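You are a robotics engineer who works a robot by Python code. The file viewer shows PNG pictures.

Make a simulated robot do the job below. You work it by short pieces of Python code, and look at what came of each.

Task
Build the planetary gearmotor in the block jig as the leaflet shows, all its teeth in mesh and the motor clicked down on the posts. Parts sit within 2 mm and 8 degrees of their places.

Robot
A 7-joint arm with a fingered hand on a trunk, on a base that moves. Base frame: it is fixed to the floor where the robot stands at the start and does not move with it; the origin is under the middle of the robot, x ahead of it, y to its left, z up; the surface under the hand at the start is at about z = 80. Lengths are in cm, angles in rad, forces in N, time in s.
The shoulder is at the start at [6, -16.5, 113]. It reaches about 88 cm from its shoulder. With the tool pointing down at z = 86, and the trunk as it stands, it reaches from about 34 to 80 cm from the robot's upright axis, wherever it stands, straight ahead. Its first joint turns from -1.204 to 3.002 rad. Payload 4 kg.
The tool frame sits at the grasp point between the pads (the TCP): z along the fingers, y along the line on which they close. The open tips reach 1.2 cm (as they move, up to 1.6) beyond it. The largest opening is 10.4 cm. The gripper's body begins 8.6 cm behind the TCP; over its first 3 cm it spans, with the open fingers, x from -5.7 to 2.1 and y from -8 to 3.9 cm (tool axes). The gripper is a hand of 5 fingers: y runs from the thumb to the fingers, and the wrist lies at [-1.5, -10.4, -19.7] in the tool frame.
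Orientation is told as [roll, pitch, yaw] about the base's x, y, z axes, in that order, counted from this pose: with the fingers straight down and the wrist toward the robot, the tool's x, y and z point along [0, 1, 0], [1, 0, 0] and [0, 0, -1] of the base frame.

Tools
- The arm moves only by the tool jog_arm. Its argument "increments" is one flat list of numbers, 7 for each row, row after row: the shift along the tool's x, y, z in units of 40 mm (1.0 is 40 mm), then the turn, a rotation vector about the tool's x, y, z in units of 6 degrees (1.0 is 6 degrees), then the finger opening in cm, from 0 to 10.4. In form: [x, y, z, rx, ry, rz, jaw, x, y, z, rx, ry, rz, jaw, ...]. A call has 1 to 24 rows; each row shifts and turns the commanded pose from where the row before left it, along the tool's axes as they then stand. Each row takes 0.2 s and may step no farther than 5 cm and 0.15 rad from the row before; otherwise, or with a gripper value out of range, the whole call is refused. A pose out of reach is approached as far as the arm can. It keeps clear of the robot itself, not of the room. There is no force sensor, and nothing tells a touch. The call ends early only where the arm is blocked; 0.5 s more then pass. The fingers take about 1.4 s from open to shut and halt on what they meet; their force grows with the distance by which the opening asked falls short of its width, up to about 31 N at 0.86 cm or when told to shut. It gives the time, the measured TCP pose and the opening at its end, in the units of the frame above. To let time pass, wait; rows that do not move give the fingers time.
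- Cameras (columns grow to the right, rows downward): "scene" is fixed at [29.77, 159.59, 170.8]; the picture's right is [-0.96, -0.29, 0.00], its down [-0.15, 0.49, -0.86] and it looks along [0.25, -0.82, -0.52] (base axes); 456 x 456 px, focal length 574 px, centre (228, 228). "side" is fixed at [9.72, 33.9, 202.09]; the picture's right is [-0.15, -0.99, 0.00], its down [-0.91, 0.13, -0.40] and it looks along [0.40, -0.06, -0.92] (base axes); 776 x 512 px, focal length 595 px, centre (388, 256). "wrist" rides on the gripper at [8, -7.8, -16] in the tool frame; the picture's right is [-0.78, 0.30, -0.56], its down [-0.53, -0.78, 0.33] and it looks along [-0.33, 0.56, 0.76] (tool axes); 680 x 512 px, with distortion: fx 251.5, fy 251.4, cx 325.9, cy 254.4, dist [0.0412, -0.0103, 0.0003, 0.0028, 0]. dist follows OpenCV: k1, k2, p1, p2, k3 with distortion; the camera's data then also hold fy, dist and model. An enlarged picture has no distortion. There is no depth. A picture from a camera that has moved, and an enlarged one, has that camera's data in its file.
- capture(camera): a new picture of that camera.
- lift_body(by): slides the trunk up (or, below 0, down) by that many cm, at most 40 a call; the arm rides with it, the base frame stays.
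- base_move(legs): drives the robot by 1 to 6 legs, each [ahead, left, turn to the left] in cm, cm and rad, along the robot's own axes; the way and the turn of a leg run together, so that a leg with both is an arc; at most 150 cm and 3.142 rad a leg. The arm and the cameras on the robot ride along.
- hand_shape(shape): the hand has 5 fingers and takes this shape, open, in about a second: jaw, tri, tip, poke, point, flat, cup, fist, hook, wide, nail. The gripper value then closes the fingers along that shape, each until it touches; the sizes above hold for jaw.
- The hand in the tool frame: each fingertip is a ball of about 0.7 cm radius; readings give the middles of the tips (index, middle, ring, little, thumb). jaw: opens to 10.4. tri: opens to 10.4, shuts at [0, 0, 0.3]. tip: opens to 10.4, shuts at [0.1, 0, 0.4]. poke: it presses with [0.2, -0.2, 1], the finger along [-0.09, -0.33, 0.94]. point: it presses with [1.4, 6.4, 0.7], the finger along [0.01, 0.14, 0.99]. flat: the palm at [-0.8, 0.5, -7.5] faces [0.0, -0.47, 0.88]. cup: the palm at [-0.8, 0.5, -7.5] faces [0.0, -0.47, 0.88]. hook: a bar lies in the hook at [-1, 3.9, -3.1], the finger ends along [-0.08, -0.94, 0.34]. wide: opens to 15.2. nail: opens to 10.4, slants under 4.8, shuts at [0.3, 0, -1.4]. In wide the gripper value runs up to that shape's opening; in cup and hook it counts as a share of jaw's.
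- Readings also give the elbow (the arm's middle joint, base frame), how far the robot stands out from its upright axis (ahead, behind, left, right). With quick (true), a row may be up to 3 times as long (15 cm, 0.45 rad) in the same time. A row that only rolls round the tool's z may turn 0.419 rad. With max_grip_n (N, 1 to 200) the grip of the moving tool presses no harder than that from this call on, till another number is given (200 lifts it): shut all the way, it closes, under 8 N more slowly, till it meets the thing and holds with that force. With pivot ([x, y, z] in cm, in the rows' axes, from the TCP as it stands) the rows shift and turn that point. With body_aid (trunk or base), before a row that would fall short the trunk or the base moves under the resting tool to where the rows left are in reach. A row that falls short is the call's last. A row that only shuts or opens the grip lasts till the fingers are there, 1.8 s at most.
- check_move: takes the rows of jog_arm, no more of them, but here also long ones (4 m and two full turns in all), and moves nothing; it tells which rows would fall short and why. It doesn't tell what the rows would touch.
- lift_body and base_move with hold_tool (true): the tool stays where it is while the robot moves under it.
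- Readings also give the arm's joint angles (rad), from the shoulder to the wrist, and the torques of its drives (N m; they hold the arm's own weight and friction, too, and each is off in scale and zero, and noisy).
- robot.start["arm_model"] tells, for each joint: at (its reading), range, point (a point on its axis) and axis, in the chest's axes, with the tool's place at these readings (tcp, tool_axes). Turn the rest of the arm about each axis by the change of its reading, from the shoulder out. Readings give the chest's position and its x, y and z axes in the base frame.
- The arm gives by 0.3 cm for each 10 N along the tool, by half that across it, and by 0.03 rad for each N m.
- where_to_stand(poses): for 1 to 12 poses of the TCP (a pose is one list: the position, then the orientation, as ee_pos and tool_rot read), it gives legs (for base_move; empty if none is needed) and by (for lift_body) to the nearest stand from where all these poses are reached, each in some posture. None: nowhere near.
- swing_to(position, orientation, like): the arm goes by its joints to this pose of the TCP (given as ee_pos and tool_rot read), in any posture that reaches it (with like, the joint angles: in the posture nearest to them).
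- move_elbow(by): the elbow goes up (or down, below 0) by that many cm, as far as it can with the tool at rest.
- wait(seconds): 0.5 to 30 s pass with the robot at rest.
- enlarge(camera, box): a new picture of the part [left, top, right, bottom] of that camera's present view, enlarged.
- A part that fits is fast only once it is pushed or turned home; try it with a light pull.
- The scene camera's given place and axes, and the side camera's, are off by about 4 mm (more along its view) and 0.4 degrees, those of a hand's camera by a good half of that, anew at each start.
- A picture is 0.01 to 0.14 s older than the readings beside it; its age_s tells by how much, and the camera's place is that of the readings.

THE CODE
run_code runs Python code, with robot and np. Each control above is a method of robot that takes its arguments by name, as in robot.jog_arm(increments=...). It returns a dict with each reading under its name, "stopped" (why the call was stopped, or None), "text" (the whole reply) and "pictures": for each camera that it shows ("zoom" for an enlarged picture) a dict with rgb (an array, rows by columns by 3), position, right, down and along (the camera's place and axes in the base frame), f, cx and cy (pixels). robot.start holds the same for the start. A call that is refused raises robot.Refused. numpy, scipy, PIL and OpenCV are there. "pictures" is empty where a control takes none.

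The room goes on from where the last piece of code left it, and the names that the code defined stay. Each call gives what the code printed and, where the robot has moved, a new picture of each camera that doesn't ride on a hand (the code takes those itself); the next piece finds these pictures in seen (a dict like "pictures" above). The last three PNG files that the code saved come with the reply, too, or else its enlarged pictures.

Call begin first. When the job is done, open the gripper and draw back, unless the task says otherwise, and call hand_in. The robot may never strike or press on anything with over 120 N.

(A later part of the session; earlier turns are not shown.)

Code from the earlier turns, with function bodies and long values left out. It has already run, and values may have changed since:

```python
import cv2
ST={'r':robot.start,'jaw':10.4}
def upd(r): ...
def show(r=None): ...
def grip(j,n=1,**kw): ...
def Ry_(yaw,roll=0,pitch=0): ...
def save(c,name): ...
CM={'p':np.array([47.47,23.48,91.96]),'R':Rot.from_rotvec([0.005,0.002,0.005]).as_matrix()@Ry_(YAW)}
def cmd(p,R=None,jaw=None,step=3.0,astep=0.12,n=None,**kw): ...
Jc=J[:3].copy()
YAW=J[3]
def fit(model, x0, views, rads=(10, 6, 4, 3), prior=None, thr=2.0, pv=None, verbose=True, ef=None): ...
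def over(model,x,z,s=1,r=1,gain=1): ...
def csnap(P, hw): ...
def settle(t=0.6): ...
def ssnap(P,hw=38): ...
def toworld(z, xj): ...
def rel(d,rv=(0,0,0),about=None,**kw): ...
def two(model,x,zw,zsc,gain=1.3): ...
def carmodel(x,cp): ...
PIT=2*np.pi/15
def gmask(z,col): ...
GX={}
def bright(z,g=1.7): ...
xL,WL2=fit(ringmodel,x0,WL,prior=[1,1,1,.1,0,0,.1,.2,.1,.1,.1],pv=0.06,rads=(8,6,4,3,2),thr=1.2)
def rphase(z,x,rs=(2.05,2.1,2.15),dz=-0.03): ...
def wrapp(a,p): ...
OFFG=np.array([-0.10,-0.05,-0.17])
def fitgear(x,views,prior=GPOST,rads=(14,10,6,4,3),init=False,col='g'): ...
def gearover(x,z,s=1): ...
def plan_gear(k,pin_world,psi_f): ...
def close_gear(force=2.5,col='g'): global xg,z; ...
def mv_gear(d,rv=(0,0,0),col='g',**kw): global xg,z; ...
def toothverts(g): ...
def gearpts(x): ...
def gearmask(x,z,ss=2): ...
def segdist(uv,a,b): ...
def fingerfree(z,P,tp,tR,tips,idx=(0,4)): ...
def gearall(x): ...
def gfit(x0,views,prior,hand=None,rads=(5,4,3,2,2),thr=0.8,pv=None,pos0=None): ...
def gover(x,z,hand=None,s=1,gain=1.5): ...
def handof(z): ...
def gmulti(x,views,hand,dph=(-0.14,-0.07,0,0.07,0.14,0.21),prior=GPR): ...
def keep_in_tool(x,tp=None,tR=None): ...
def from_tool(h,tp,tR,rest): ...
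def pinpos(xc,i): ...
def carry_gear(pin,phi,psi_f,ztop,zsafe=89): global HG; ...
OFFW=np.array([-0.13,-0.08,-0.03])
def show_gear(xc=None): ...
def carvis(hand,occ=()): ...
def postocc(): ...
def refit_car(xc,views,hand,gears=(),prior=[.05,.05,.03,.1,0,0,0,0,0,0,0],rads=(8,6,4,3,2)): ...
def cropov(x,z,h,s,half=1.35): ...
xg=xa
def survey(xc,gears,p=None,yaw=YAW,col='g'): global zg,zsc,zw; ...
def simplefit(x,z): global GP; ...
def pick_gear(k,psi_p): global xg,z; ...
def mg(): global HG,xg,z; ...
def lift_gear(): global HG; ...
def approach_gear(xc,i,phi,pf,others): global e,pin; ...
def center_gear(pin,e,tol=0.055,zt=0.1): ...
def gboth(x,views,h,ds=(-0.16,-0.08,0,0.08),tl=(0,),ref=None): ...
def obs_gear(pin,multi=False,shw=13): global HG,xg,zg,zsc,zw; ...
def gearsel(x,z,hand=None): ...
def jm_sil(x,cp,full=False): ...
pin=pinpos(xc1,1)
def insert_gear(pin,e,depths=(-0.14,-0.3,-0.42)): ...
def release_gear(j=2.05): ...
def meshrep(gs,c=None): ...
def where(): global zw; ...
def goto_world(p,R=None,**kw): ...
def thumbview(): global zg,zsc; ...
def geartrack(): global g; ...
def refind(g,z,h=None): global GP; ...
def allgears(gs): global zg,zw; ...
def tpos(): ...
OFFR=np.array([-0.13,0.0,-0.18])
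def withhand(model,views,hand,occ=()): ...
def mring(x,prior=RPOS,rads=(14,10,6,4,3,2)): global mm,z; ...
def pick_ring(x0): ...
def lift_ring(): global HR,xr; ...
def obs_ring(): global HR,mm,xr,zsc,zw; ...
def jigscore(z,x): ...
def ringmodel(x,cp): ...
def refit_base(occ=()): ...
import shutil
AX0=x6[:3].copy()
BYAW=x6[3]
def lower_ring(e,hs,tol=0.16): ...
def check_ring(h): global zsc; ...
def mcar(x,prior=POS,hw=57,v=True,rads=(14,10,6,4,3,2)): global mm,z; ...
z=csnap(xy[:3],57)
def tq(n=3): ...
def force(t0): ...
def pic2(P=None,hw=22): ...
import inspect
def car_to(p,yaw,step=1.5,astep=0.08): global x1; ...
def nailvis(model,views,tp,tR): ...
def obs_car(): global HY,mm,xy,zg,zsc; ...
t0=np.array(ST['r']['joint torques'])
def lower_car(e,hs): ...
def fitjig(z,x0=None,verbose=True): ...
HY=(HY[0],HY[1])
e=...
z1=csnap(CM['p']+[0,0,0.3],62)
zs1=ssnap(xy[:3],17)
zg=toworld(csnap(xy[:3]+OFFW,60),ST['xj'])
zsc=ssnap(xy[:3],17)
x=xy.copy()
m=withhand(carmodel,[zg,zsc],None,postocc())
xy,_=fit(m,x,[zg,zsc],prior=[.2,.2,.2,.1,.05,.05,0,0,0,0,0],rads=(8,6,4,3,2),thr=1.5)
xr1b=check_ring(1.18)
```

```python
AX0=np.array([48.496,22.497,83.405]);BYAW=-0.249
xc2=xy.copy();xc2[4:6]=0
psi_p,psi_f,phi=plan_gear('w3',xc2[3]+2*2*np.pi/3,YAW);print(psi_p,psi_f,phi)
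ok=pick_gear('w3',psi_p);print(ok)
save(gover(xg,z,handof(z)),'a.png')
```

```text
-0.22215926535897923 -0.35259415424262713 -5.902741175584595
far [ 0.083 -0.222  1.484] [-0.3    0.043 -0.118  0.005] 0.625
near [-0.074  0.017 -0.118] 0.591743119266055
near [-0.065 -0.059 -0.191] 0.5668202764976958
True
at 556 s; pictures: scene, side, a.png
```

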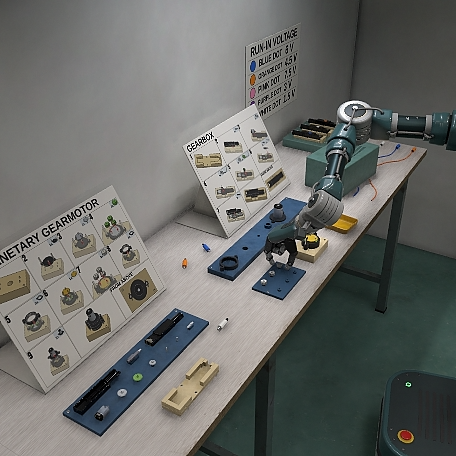

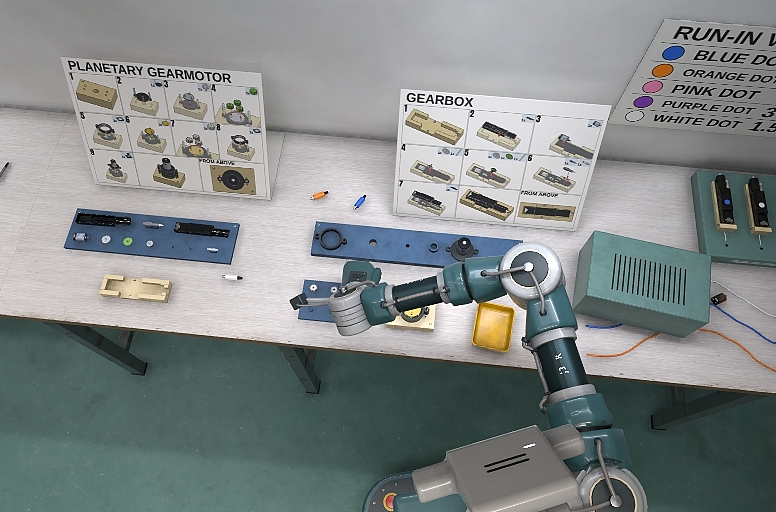

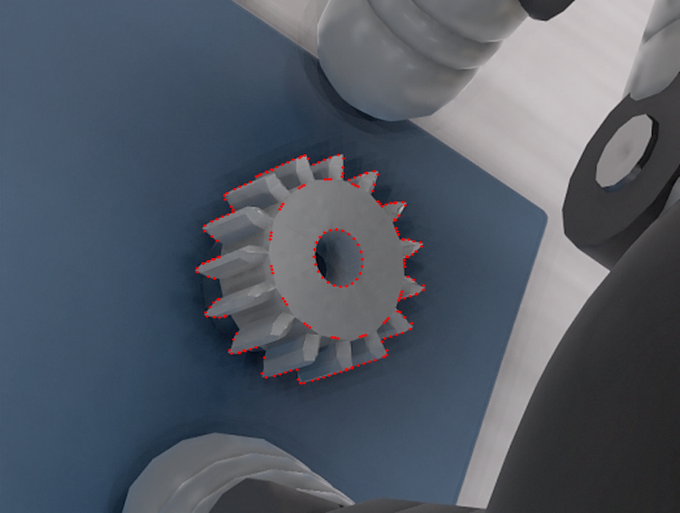

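```python
lift_gear()
```

```text
w 1.01 intool [-0.072 -0.082 -0.188] ph,tilt [0.157 0.011 0.022] q 0.51
w 1.01 intool [-0.079 -0.052 -0.119] ph,tilt [0.148 0.007 0.041] q 0.46
at 563 s; pictures: scene, side, a.png
```

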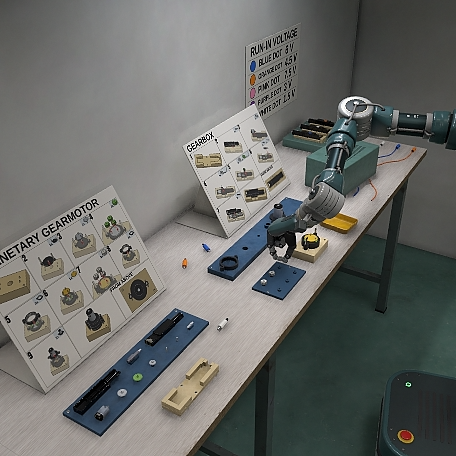

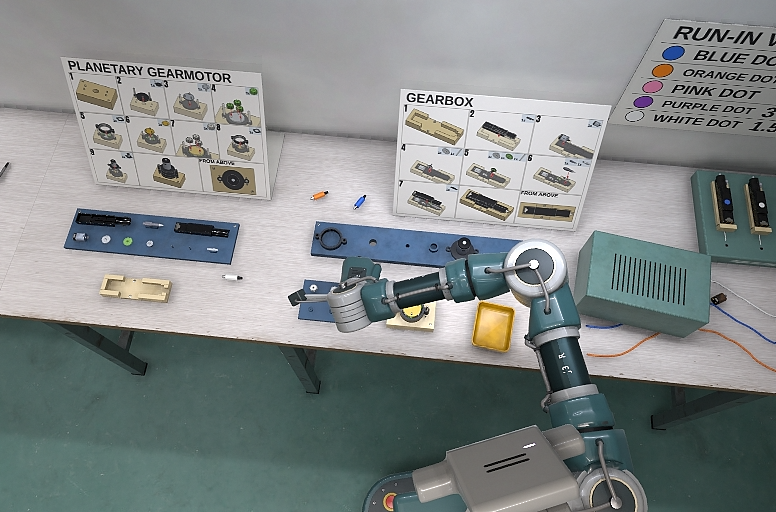

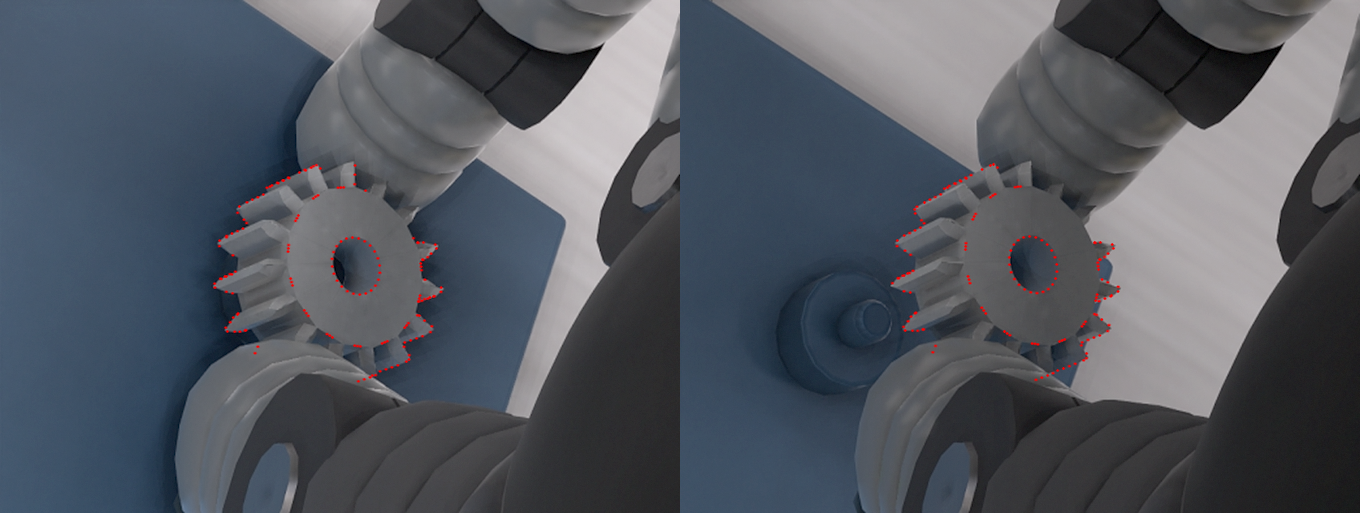

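```python
WP=[]
xc2=approach_gear(xc2,2,phi,psi_f,WP)
```

```text
tool [ 0.002 -0.061 -0.409]
bottom-pin [-0.003 -0.169  1.185] ph,tilt [-0.009 -0.016 -0.051] intool [-0.047 -0.212 -0.231] q 0.41 w 1.29
fit [48.426 22.499 84.87  -1.293  0.     0.     1.843  0.274  1.347  0.177  0.837] sd [0.002 0.003 0.005 0.002 0.    0.    0.    0.    0.    0.    0.   ] rms 0.63 n [37, 26]
pin shift [-0.009 -0.025 -0.02 ]
bottom-pin [0.117 0.092 0.406] ph,tilt [-0.032 -0.003 -0.008] intool [-0.043 -0.143 -0.215] q 0.47 w 1.28
bottom-pin [-0.005  0.032  0.127] ph,tilt [-0.033 -0.001 -0.007] intool [-0.046 -0.14  -0.209] q 0.44 w 1.28
at 571 s; pictures: scene, side, a.png
```

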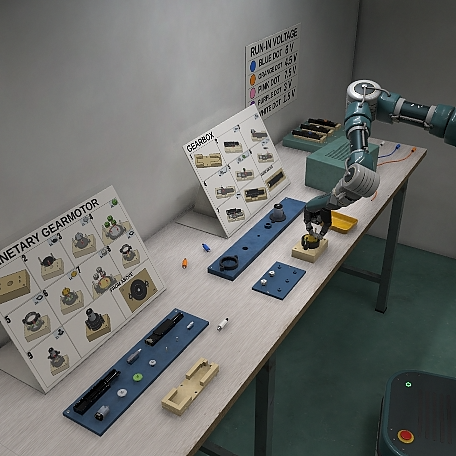

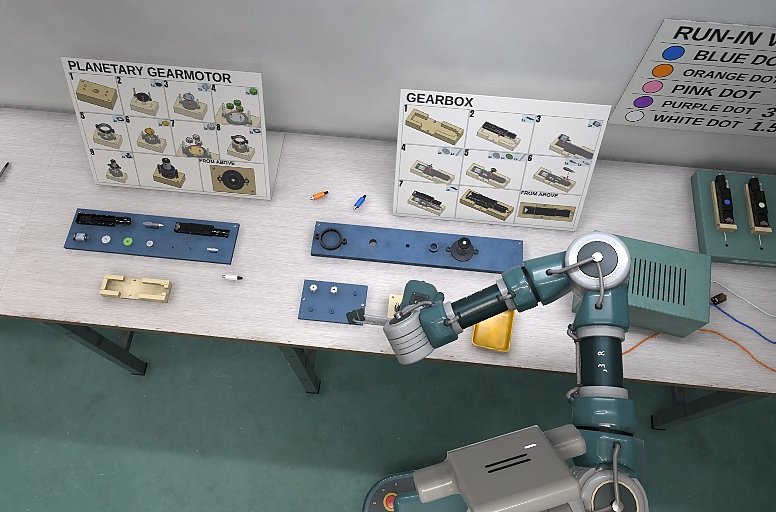

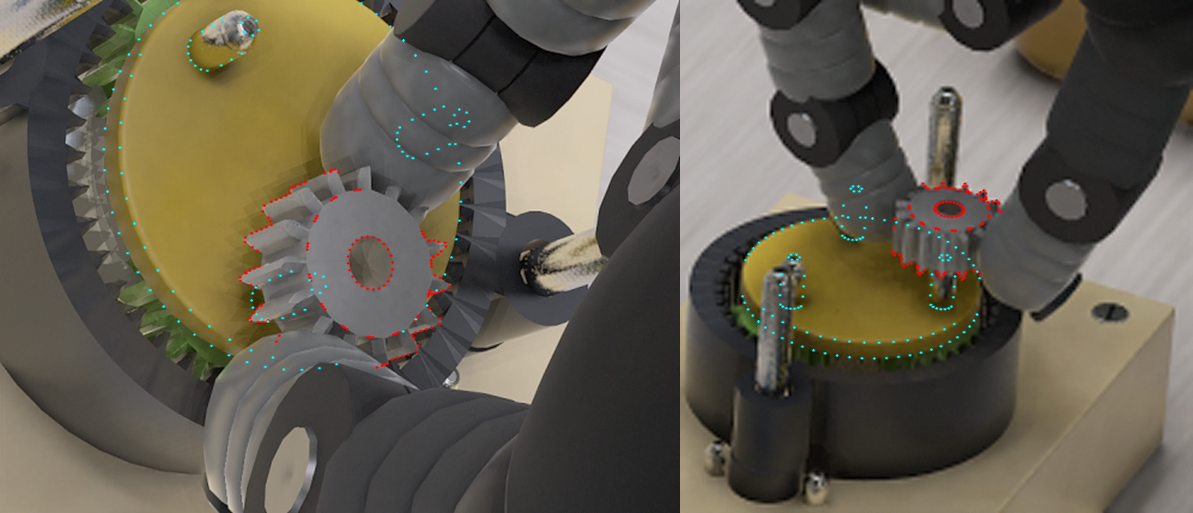

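```python
t0=np.array(ST['r']['joint torques'])
e,ok=insert_gear(pin,e,depths=(-0.12,-0.24,-0.34));print(ok,force(t0));show_gear(xc2);shutil.copy('a.png','b.png')
if ok:
    release_gear();g=xg.copy();g[:3]=pin-[0,0,0.03];g[4:6]=0
    xc2,WP=survey(xc2,[g],p=Jc+[0.5,-3,8.0],col='w');print(xc2[:3]-AX0,np.degrees(xc2[3]-BYAW))
```

```text
bottom-pin [-0.035  0.017 -0.012] ph,tilt [-0.033 -0.001 -0.005] intool [-0.034 -0.152 -0.236] q 0.44 w 1.28
bottom-pin [ 0.02   0.026 -0.26 ] ph,tilt [-0.033 -0.009 -0.003] intool [-0.031 -0.153 -0.239] q 0.43 w 1.28
bottom-pin [-0.061  0.032 -0.359] ph,tilt [-0.039 -0.01  -0.006] intool [-0.041 -0.116 -0.211] q 0.39 w 1.29
True [ 0.665 -0.413  1.157]
gear r 1.400 th 181.5 height 0.798 tilt [-0.002 -0.004] mesh err deg 1.2 q 0.49
fit [48.38  22.523 84.876 -1.284  0.     0.     1.843  0.274  1.347  0.177  0.837] sd [0.002 0.003 0.005 0.002 0.    0.    0.    0.    0.    0.    0.   ] rms 0.56 n [42, 16]
[-0.116  0.026  1.471] -59.27332359045686
at 581 s; pictures: scene, side, b.png, a.png
```

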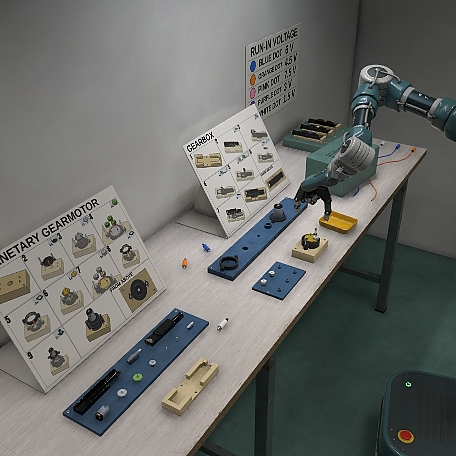

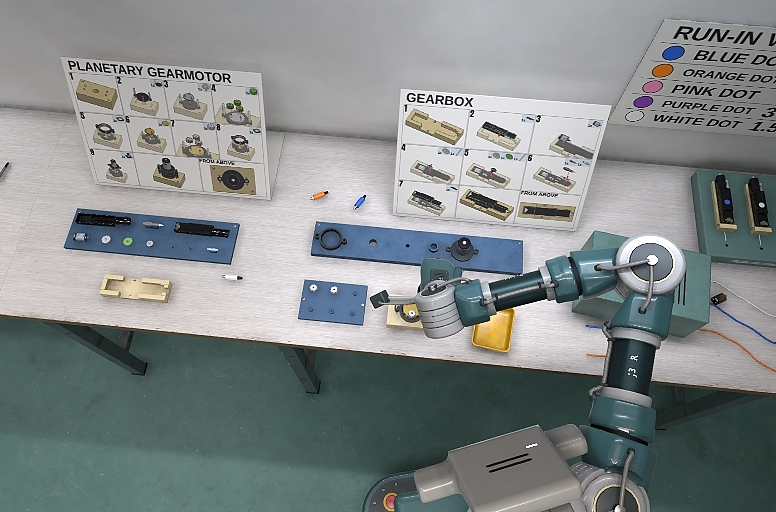

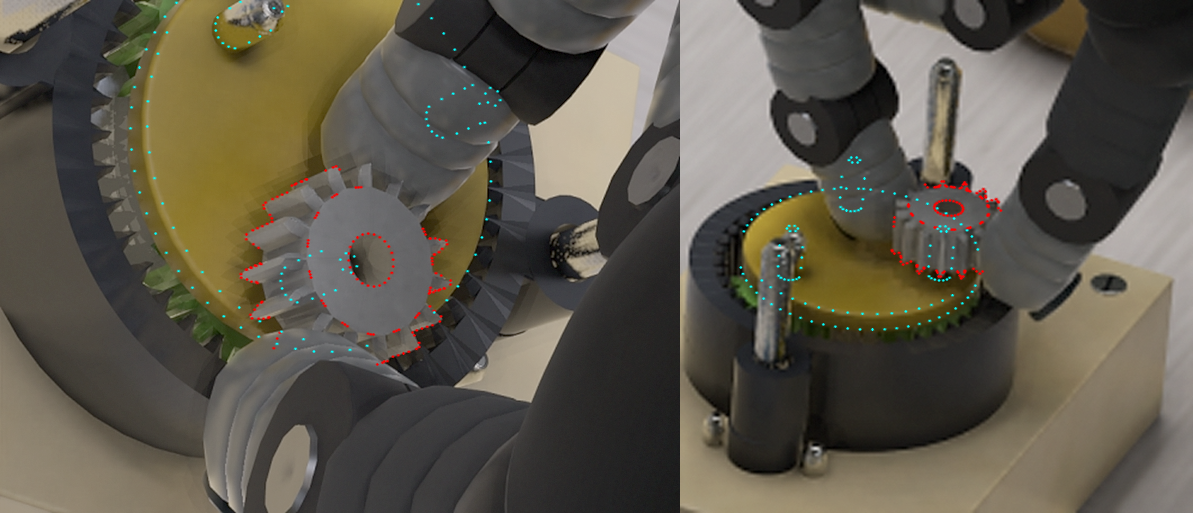

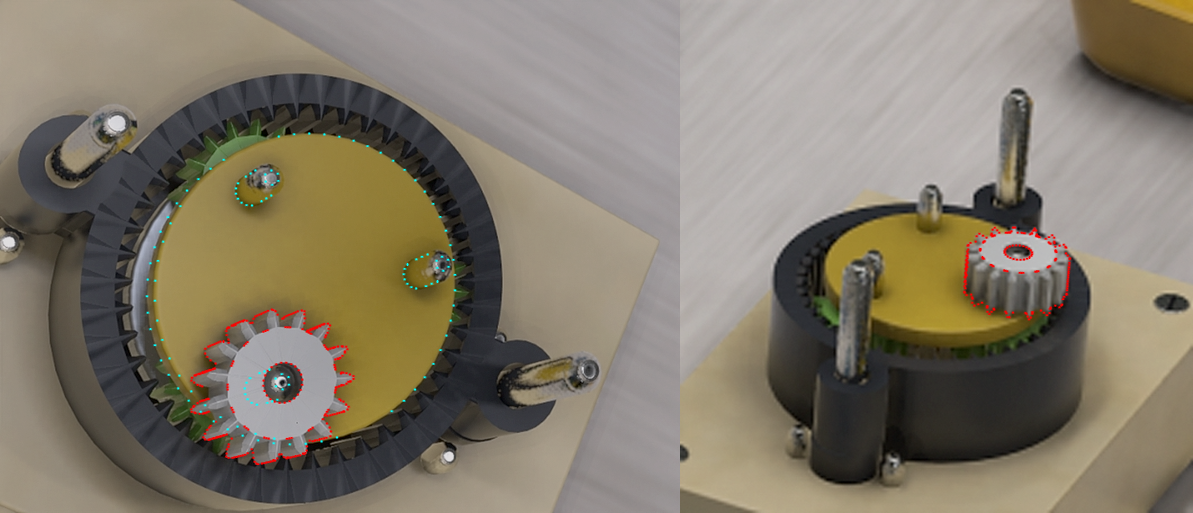

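```python
psi_p,psi_f,phi=plan_gear('w2',xc2[3],0.30);print(psi_p,psi_f,phi)
ok=pick_gear('w2',psi_p);print(ok)
if ok: lift_gear()
else: save(gover(xg,z,handof(z)),'a.png')
```

```text
-0.23988438847538734 0.25176956290072167 1.6131263794562987
far [ 0.281 -0.134  1.369] [-0.167  0.218 -0.008  0.005] 0.5991561181434599
near [-0.134 -0.093 -0.121] 0.5580357142857143
True
w 1.12 intool [-0.069 -0.083 -0.124] ph,tilt [-0.075 -0.009  0.018] q 0.58
w 1.12 intool [-0.014 -0.069 -0.094] ph,tilt [-0.081 -0.052  0.041] q 0.56
at 594 s; pictures: scene, side, a.png
```

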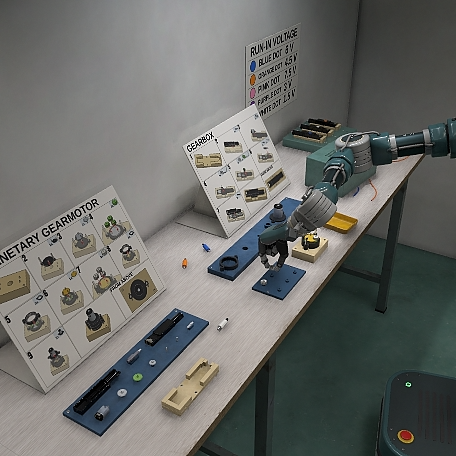

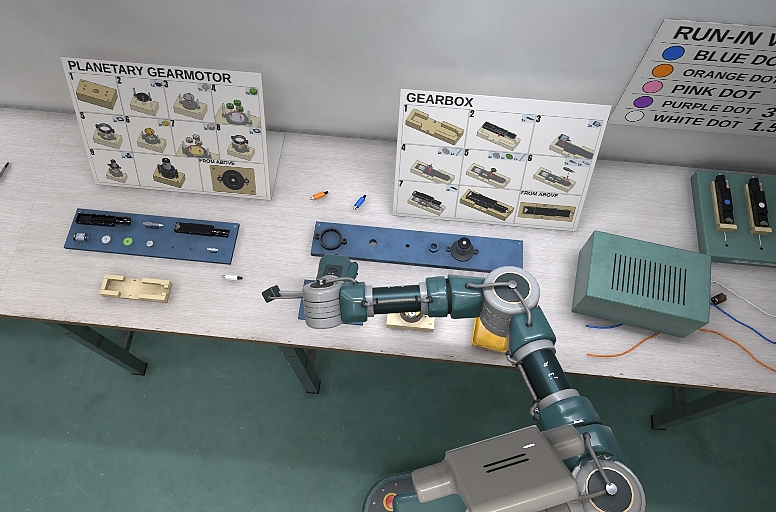

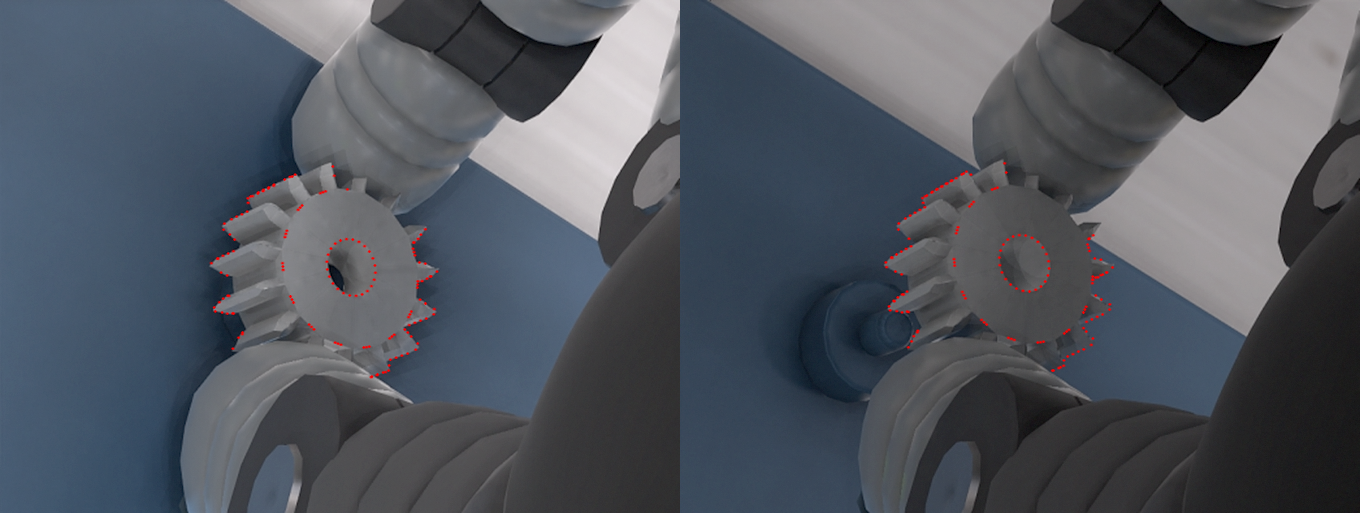

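```python
xc2=approach_gear(xc2,0,phi,psi_f,WP);print(np.degrees(wrapp(xg[3]-phi,PIT)))
```

```text
tool [ 0.06  -0.047  0.195]
bottom-pin [ 0.029 -0.004  1.118] ph,tilt [0.33  0.013 0.006] intool [ 0.011 -0.096 -0.094] q 0.45 w 1.17
fit [48.391 22.506 84.864 -1.28   0.     0.     1.843  0.274  1.347  0.177  0.837] sd [0.003 0.003 0.005 0.002 0.    0.    0.    0.    0.    0.    0.   ] rms 0.55 n [24, 17]
pin shift [ 0.016 -0.016 -0.012]
bottom-pin [-0.075  0.004  0.344] ph,tilt [0.329 0.003 0.005] intool [ 0.015 -0.099 -0.1  ] q 0.40 w 1.17
bottom-pin [-0.087  0.043  0.169] ph,tilt [0.329 0.004 0.01 ] intool [ 0.017 -0.099 -0.108] q 0.39 w 1.17
-1.6023019229475834
at 603 s; pictures: scene, side, a.png
```

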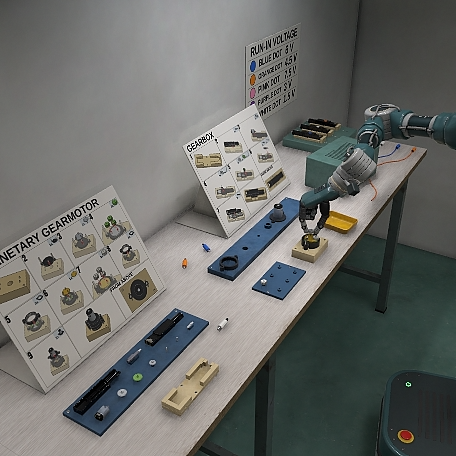

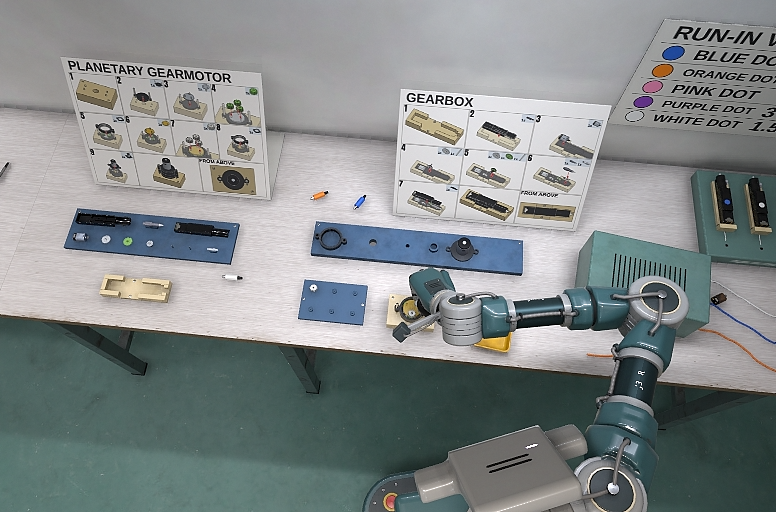

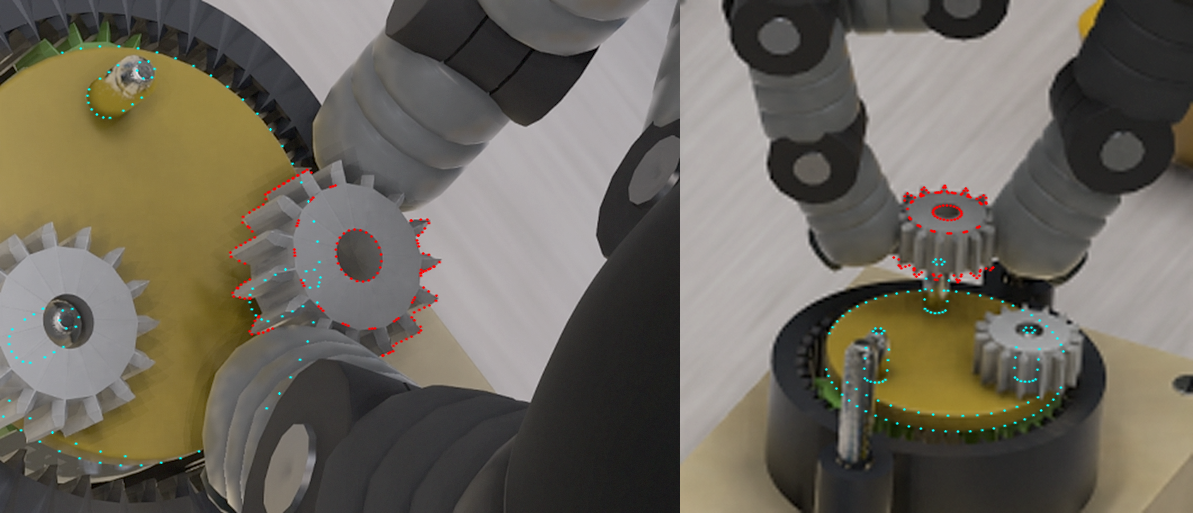

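```python
e=center_gear(pin,e);t0=np.array(ST['r']['joint torques'])
if np.hypot(*e[:2])<0.075:
    e,ok=insert_gear(pin,e,depths=(-0.12,-0.26,-0.38));print(ok,force(t0));show_gear(xc2);shutil.copy('a.png','b.png')
    if ok:
        release_gear();g=xg.copy();g[:3]=pin-[0,0,0.03];g[4:6]=0
        xc2,WP=survey(xc2,WP+[g],p=Jc+[0.5,-3,8.0],col='w');print(xc2[:3]-AX0,np.degrees(xc2[3]-BYAW))
else: show_gear(xc2)
```

```text
bottom-pin [-0.092  0.043  0.167] ph,tilt [0.329 0.001 0.004] intool [ 0.014 -0.096 -0.099] q 0.39 w 1.17
bottom-pin [ 0.094 -0.014  0.12 ] ph,tilt [0.329 0.003 0.004] intool [ 0.022 -0.106 -0.117] q 0.40 w 1.17
bottom-pin [ 0.077 -0.049  0.073] ph,tilt [0.33  0.001 0.001] intool [ 0.007 -0.09  -0.083] q 0.39 w 1.17
bottom-pin [-0.014  0.004  0.054] ph,tilt [0.329 0.003 0.002] intool [ 0.009 -0.093 -0.088] q 0.35 w 1.17
bottom-pin [-0.04  -0.024 -0.09 ] ph,tilt [0.329 0.001 0.   ] intool [ 0.008 -0.091 -0.085] q 0.39 w 1.17
bottom-pin [-0.022  0.008 -0.262] ph,tilt [ 0.362 -0.002  0.001] intool [-0.017 -0.093 -0.103] q 0.42 w 1.17
bottom-pin [ 0.042 -0.016 -0.376] ph,tilt [ 0.366  0.004 -0.038] intool [-0.024 -0.106 -0.055] q 0.35 w 0.94
True [-0.235 -0.081  0.272]
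gear r 1.295 th 182.2 height 0.834 tilt [-0.002  0.001] mesh err deg 4.3 q 0.52
gear r 1.358 th -57.8 height 0.808 tilt [-0.007  0.084] mesh err deg -2.6 q 0.15
fit [48.443 22.515 84.88  -1.25   0.     0.     1.843  0.274  1.347  0.177  0.837] sd [0.003 0.003 0.006 0.003 0.    0.    0.    0.    0.    0.    0.   ] rms 0.54 n [31, 13]
[-0.053  0.018  1.475] -57.3245951106517
at 617 s; pictures: scene, side, b.png, a.png
```

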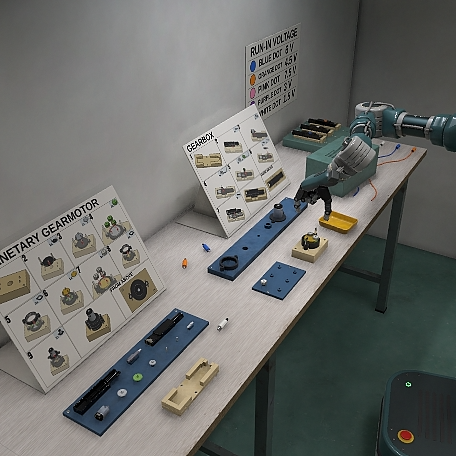

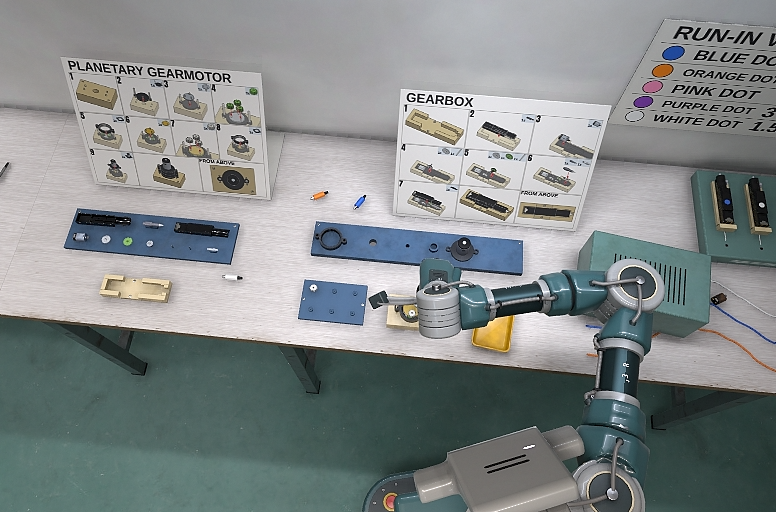

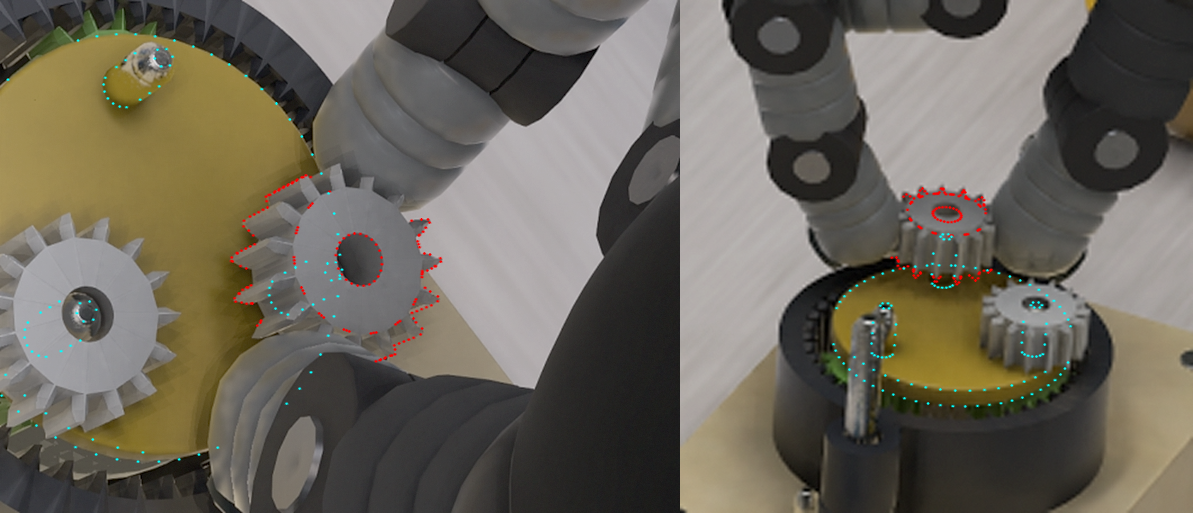

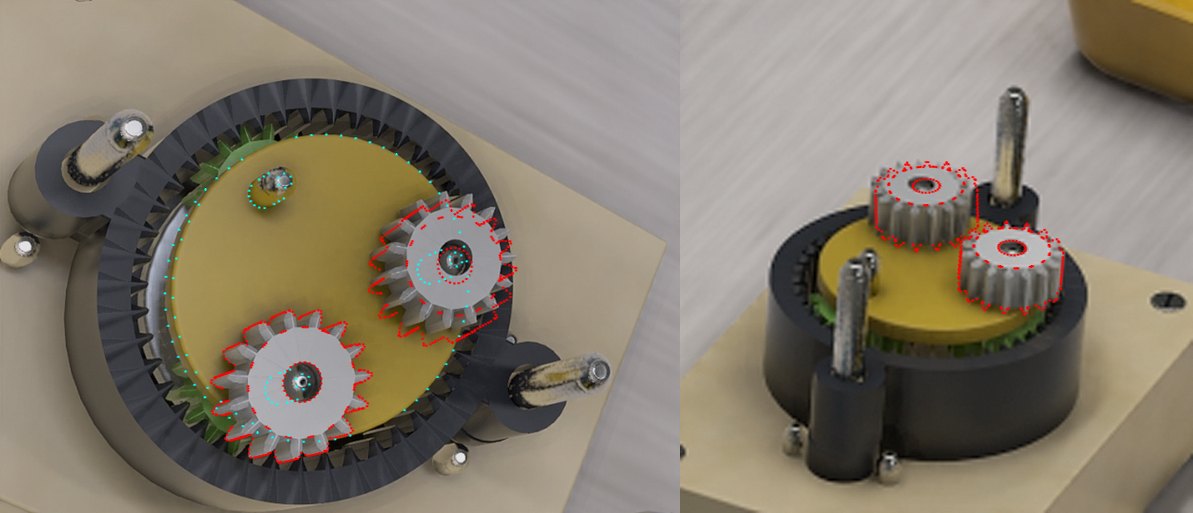

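```python
WP[1][:3]=pinpos(xc2,0)-[0,0,0.03];WP[1][4:6]=0
WP=allgears(WP);print(meshrep(WP,xc2[:3]));shutil.copy('a.png','b.png')
psi_p,psi_f,phi=plan_gear('w1',xc2[3]+2*np.pi/3,-0.6);print(psi_p,psi_f,phi)
ok=pick_gear('w1',psi_p);print(ok)
if ok: lift_gear()
else: save(gover(xg,z,handof(z)),'a.png')
```

```text
[(153.3, 0.3), (-26.7, 9.4)] [np.float64(0.65), np.float64(0.61)] centre [-0.486 -0.483  2.288]
[(np.float64(182.6), np.float64(5.1)), (np.float64(-56.0), np.float64(4.7))]
-0.04891689468128779 -0.6472095888165272 -2.218005915611424
far [-0.046 -0.19   1.313] [-0.295 -0.118  0.065  0.008] 0.6016949152542372
near [ 0.008  0.033 -0.062] 0.5807860262008734
near [-0.088 -0.026 -0.117] 0.5650224215246636
True
w 1.35 intool [-0.022 -0.022 -0.133] ph,tilt [ 0.079 -0.001  0.009] q 0.60
w 1.35 intool [-0.013  0.019 -0.065] ph,tilt [0.056 0.    0.008] q 0.58
at 632 s; pictures: scene, side, b.png, a.png
```

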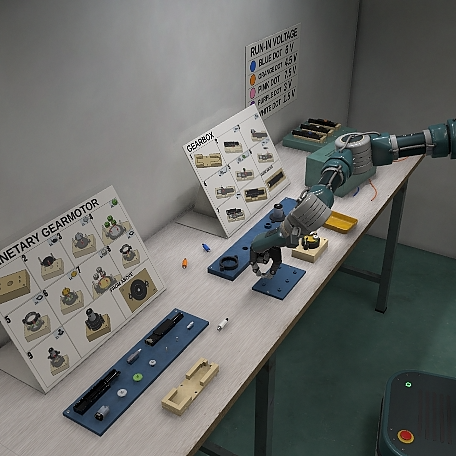

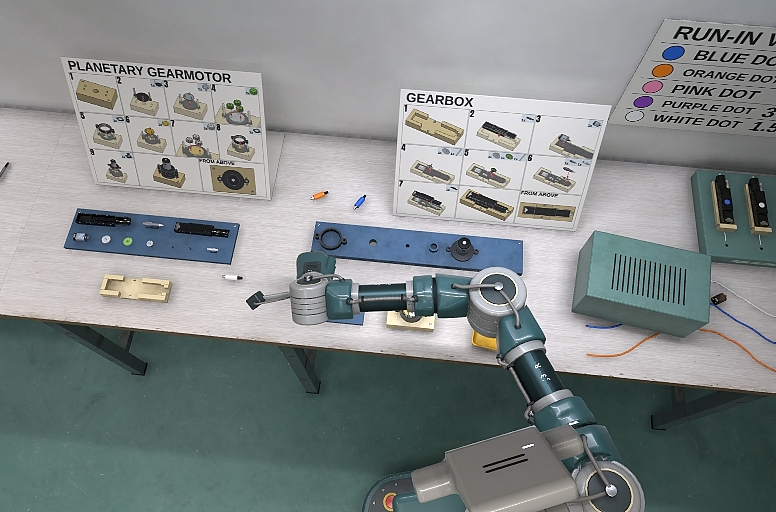

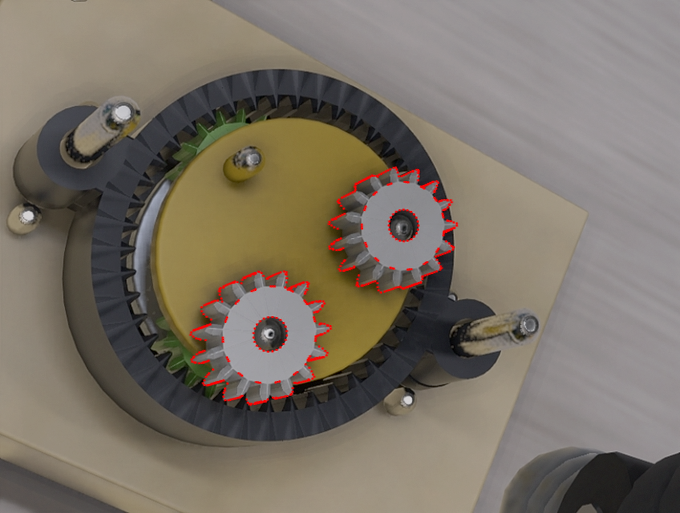

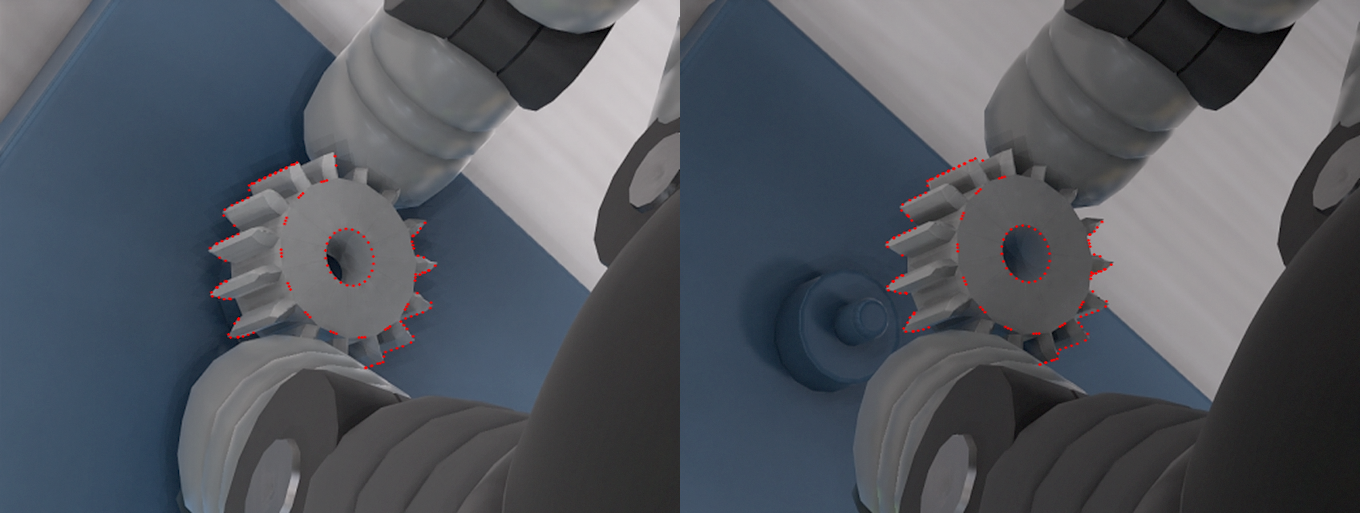

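```python
phi3=phi+np.radians(2)
xc2=approach_gear(xc2,1,phi3,psi_f,WP);print(np.degrees(wrapp(xg[3]-phi,PIT)))
```

```text
tool [ 0.    -0.028 -0.613]
bottom-pin [0.043 0.062 1.224] ph,tilt [-0.518  0.001  0.002] intool [ 0.032 -0.011 -0.145] q 0.40 w 1.36
fit [48.441 22.52  84.884 -1.235  0.     0.     1.843  0.274  1.347  0.177  0.837] sd [0.003 0.006 0.008 0.005 0.    0.    0.    0.    0.    0.    0.   ] rms 0.45 n [15, 13]
pin shift [-0.017  0.018  0.004]
bottom-pin [ 0.06  -0.02   0.348] ph,tilt [-0.52  -0.005  0.004] intool [ 0.045 -0.023 -0.162] q 0.44 w 1.36
bottom-pin [ 0.003 -0.018  0.169] ph,tilt [-0.493  0.007  0.004] intool [ 0.049 -0.046 -0.144] q 0.33 w 1.4
2.846849621035948
at 641 s; pictures: scene, side, a.png
```

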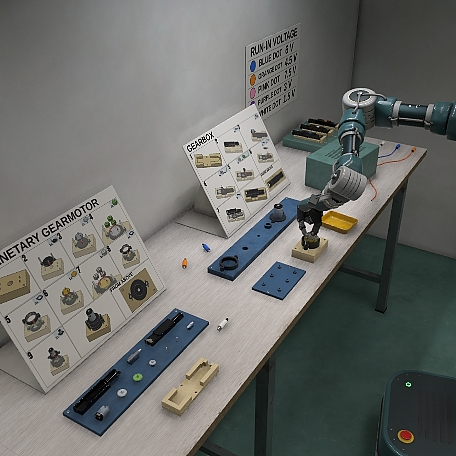

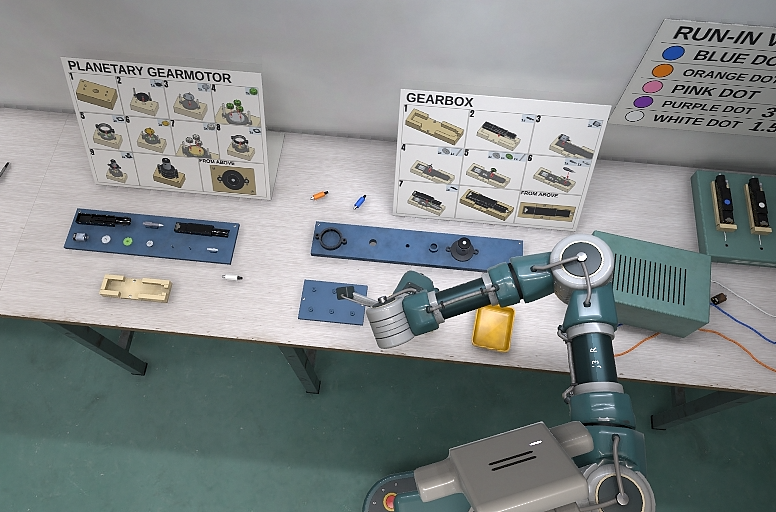

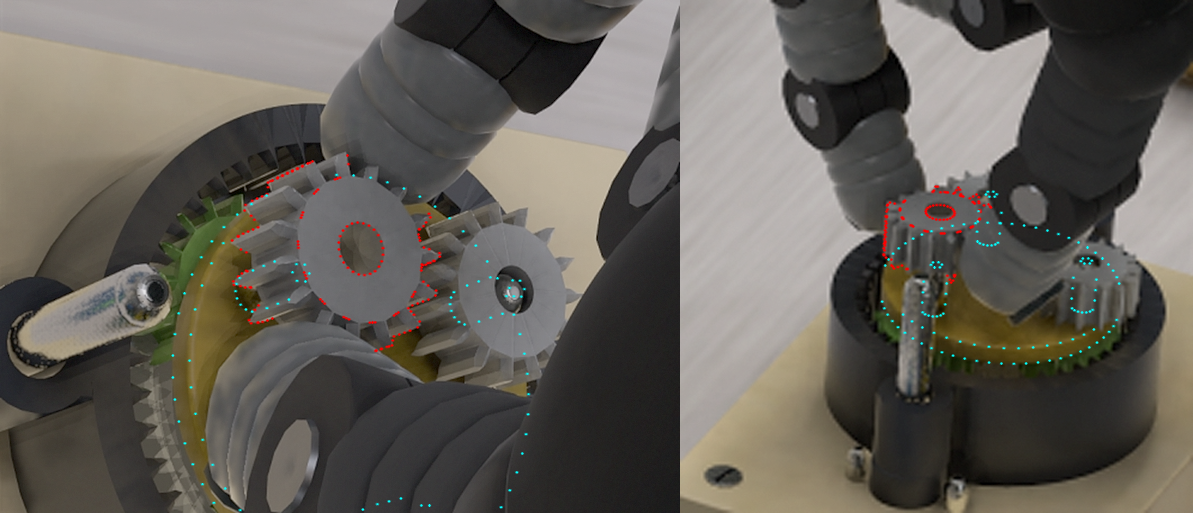

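```python
t0=np.array(ST['r']['joint torques'])
e,ok=insert_gear(pin,e,depths=(-0.08,-0.21,-0.31));print(ok,force(t0));show_gear(xc2);shutil.copy('a.png','b.png')
if ok:
    release_gear();g=xg.copy();g[:3]=pin-[0,0,0.03];g[4:6]=0
    cmd(Jc+[0.5,-3,8.0],Ry_(YAW),jaw=7);settle()
    WP=allgears(WP+[g])
```

```text
bottom-pin [0.022 0.063 0.016] ph,tilt [-0.494  0.008  0.006] intool [ 0.058 -0.054 -0.161] q 0.41 w 1.4
bottom-pin [ 0.035  0.018 -0.213] ph,tilt [-0.493 -0.012  0.019] intool [ 0.067 -0.06  -0.173] q 0.44 w 1.4
bottom-pin [ 0.012 -0.008 -0.358] ph,tilt [-0.495  0.003  0.003] intool [ 0.057 -0.054 -0.162] q 0.40 w 1.4
True [-0.058  0.063  0.333]
[(182.3, 3.9), (-57.7, 1.0), (61.4, 2.0)] [np.float64(0.66), np.float64(0.69), np.float64(0.71)] centre [-0.037 -0.003  2.286]
at 651 s; pictures: scene, side, b.png, a.png
```

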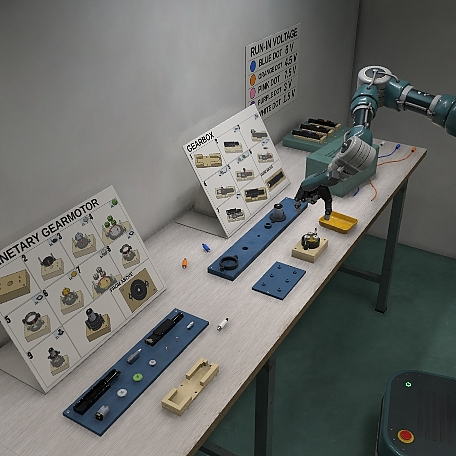

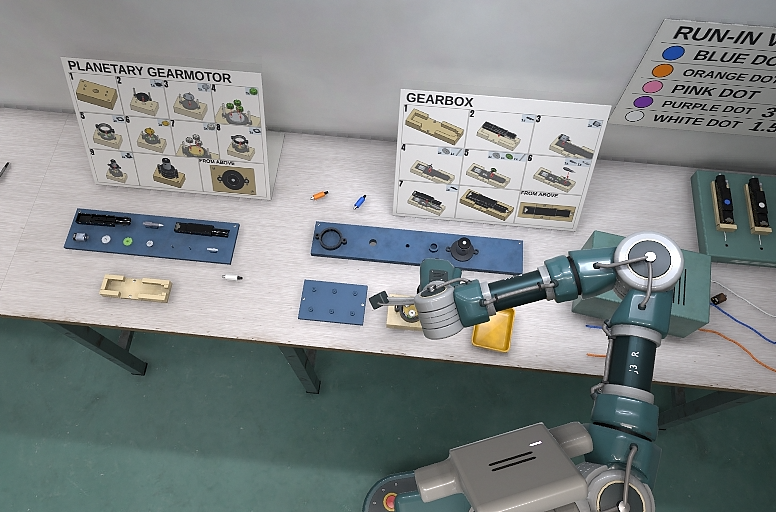

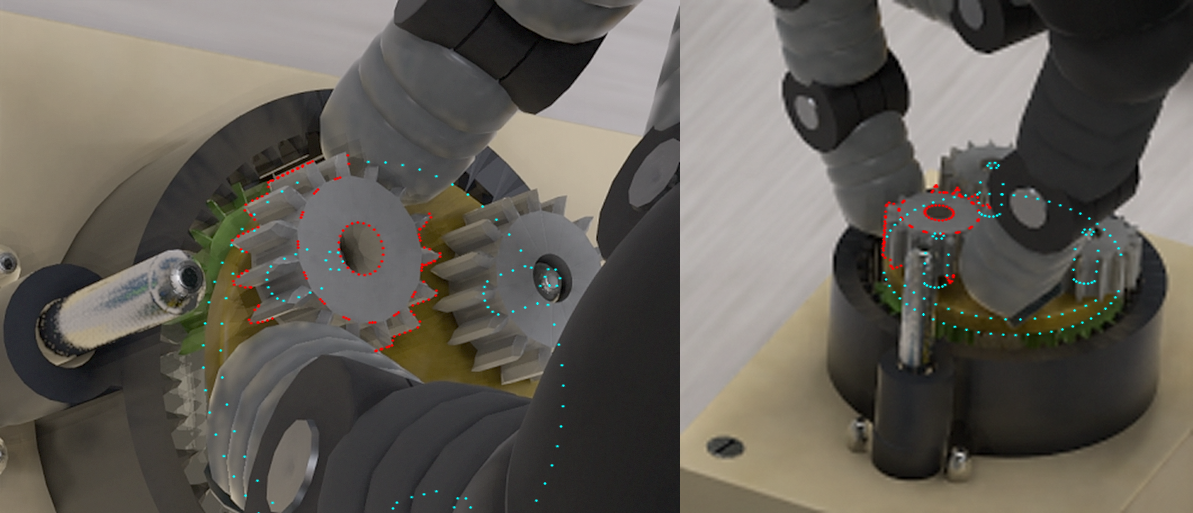

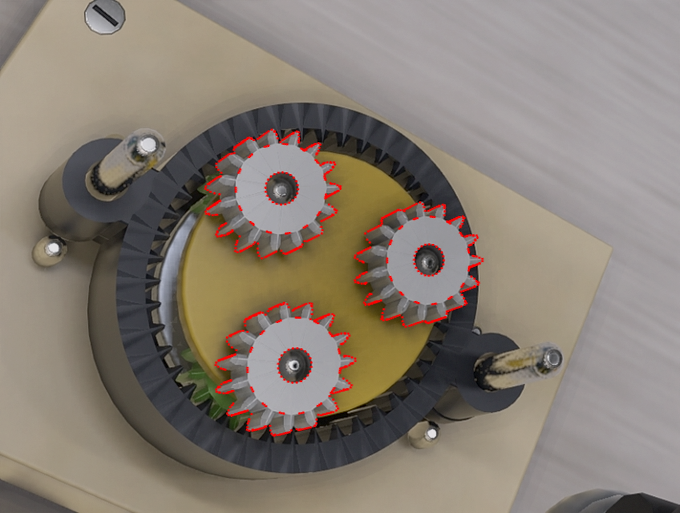

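```python
xr1b=check_ring(1.18);xb,mb=refit_base()
AX0=np.r_[(xr1b[:2]+xb[:2])/2,83.405];BYAW=(xr1b[3]+xb[3])/2;print(AX0,BYAW,meshrep(WP))
cmd(CM['p']+[0,0,3]);upd(robot.hand_shape(shape='tri'));ST['jaw']=10.4;grip(6.6)
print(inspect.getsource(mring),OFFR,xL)
xr=pick_ring(xL);print(xr)
save(over(mm,xr,z,gain=1.5),'a.png')
```

```text
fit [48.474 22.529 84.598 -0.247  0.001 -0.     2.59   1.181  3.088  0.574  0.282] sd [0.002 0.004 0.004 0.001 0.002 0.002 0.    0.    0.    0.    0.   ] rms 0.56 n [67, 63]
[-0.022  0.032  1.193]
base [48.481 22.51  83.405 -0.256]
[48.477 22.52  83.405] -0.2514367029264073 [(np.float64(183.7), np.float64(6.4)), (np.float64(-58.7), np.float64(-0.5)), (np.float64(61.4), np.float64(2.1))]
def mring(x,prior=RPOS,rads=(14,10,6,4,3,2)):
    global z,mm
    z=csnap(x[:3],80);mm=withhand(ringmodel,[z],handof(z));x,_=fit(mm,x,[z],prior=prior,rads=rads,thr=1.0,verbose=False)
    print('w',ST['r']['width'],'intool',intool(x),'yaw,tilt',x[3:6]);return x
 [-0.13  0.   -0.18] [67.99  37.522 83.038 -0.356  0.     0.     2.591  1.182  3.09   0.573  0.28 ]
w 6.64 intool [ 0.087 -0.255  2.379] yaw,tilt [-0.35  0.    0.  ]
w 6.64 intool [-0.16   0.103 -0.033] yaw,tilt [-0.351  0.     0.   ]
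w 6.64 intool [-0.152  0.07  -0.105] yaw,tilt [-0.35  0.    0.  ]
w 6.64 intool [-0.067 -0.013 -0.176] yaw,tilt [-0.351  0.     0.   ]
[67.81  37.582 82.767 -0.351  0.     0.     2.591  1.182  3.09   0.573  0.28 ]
at 663 s; pictures: scene, side, b.png, a.png
```

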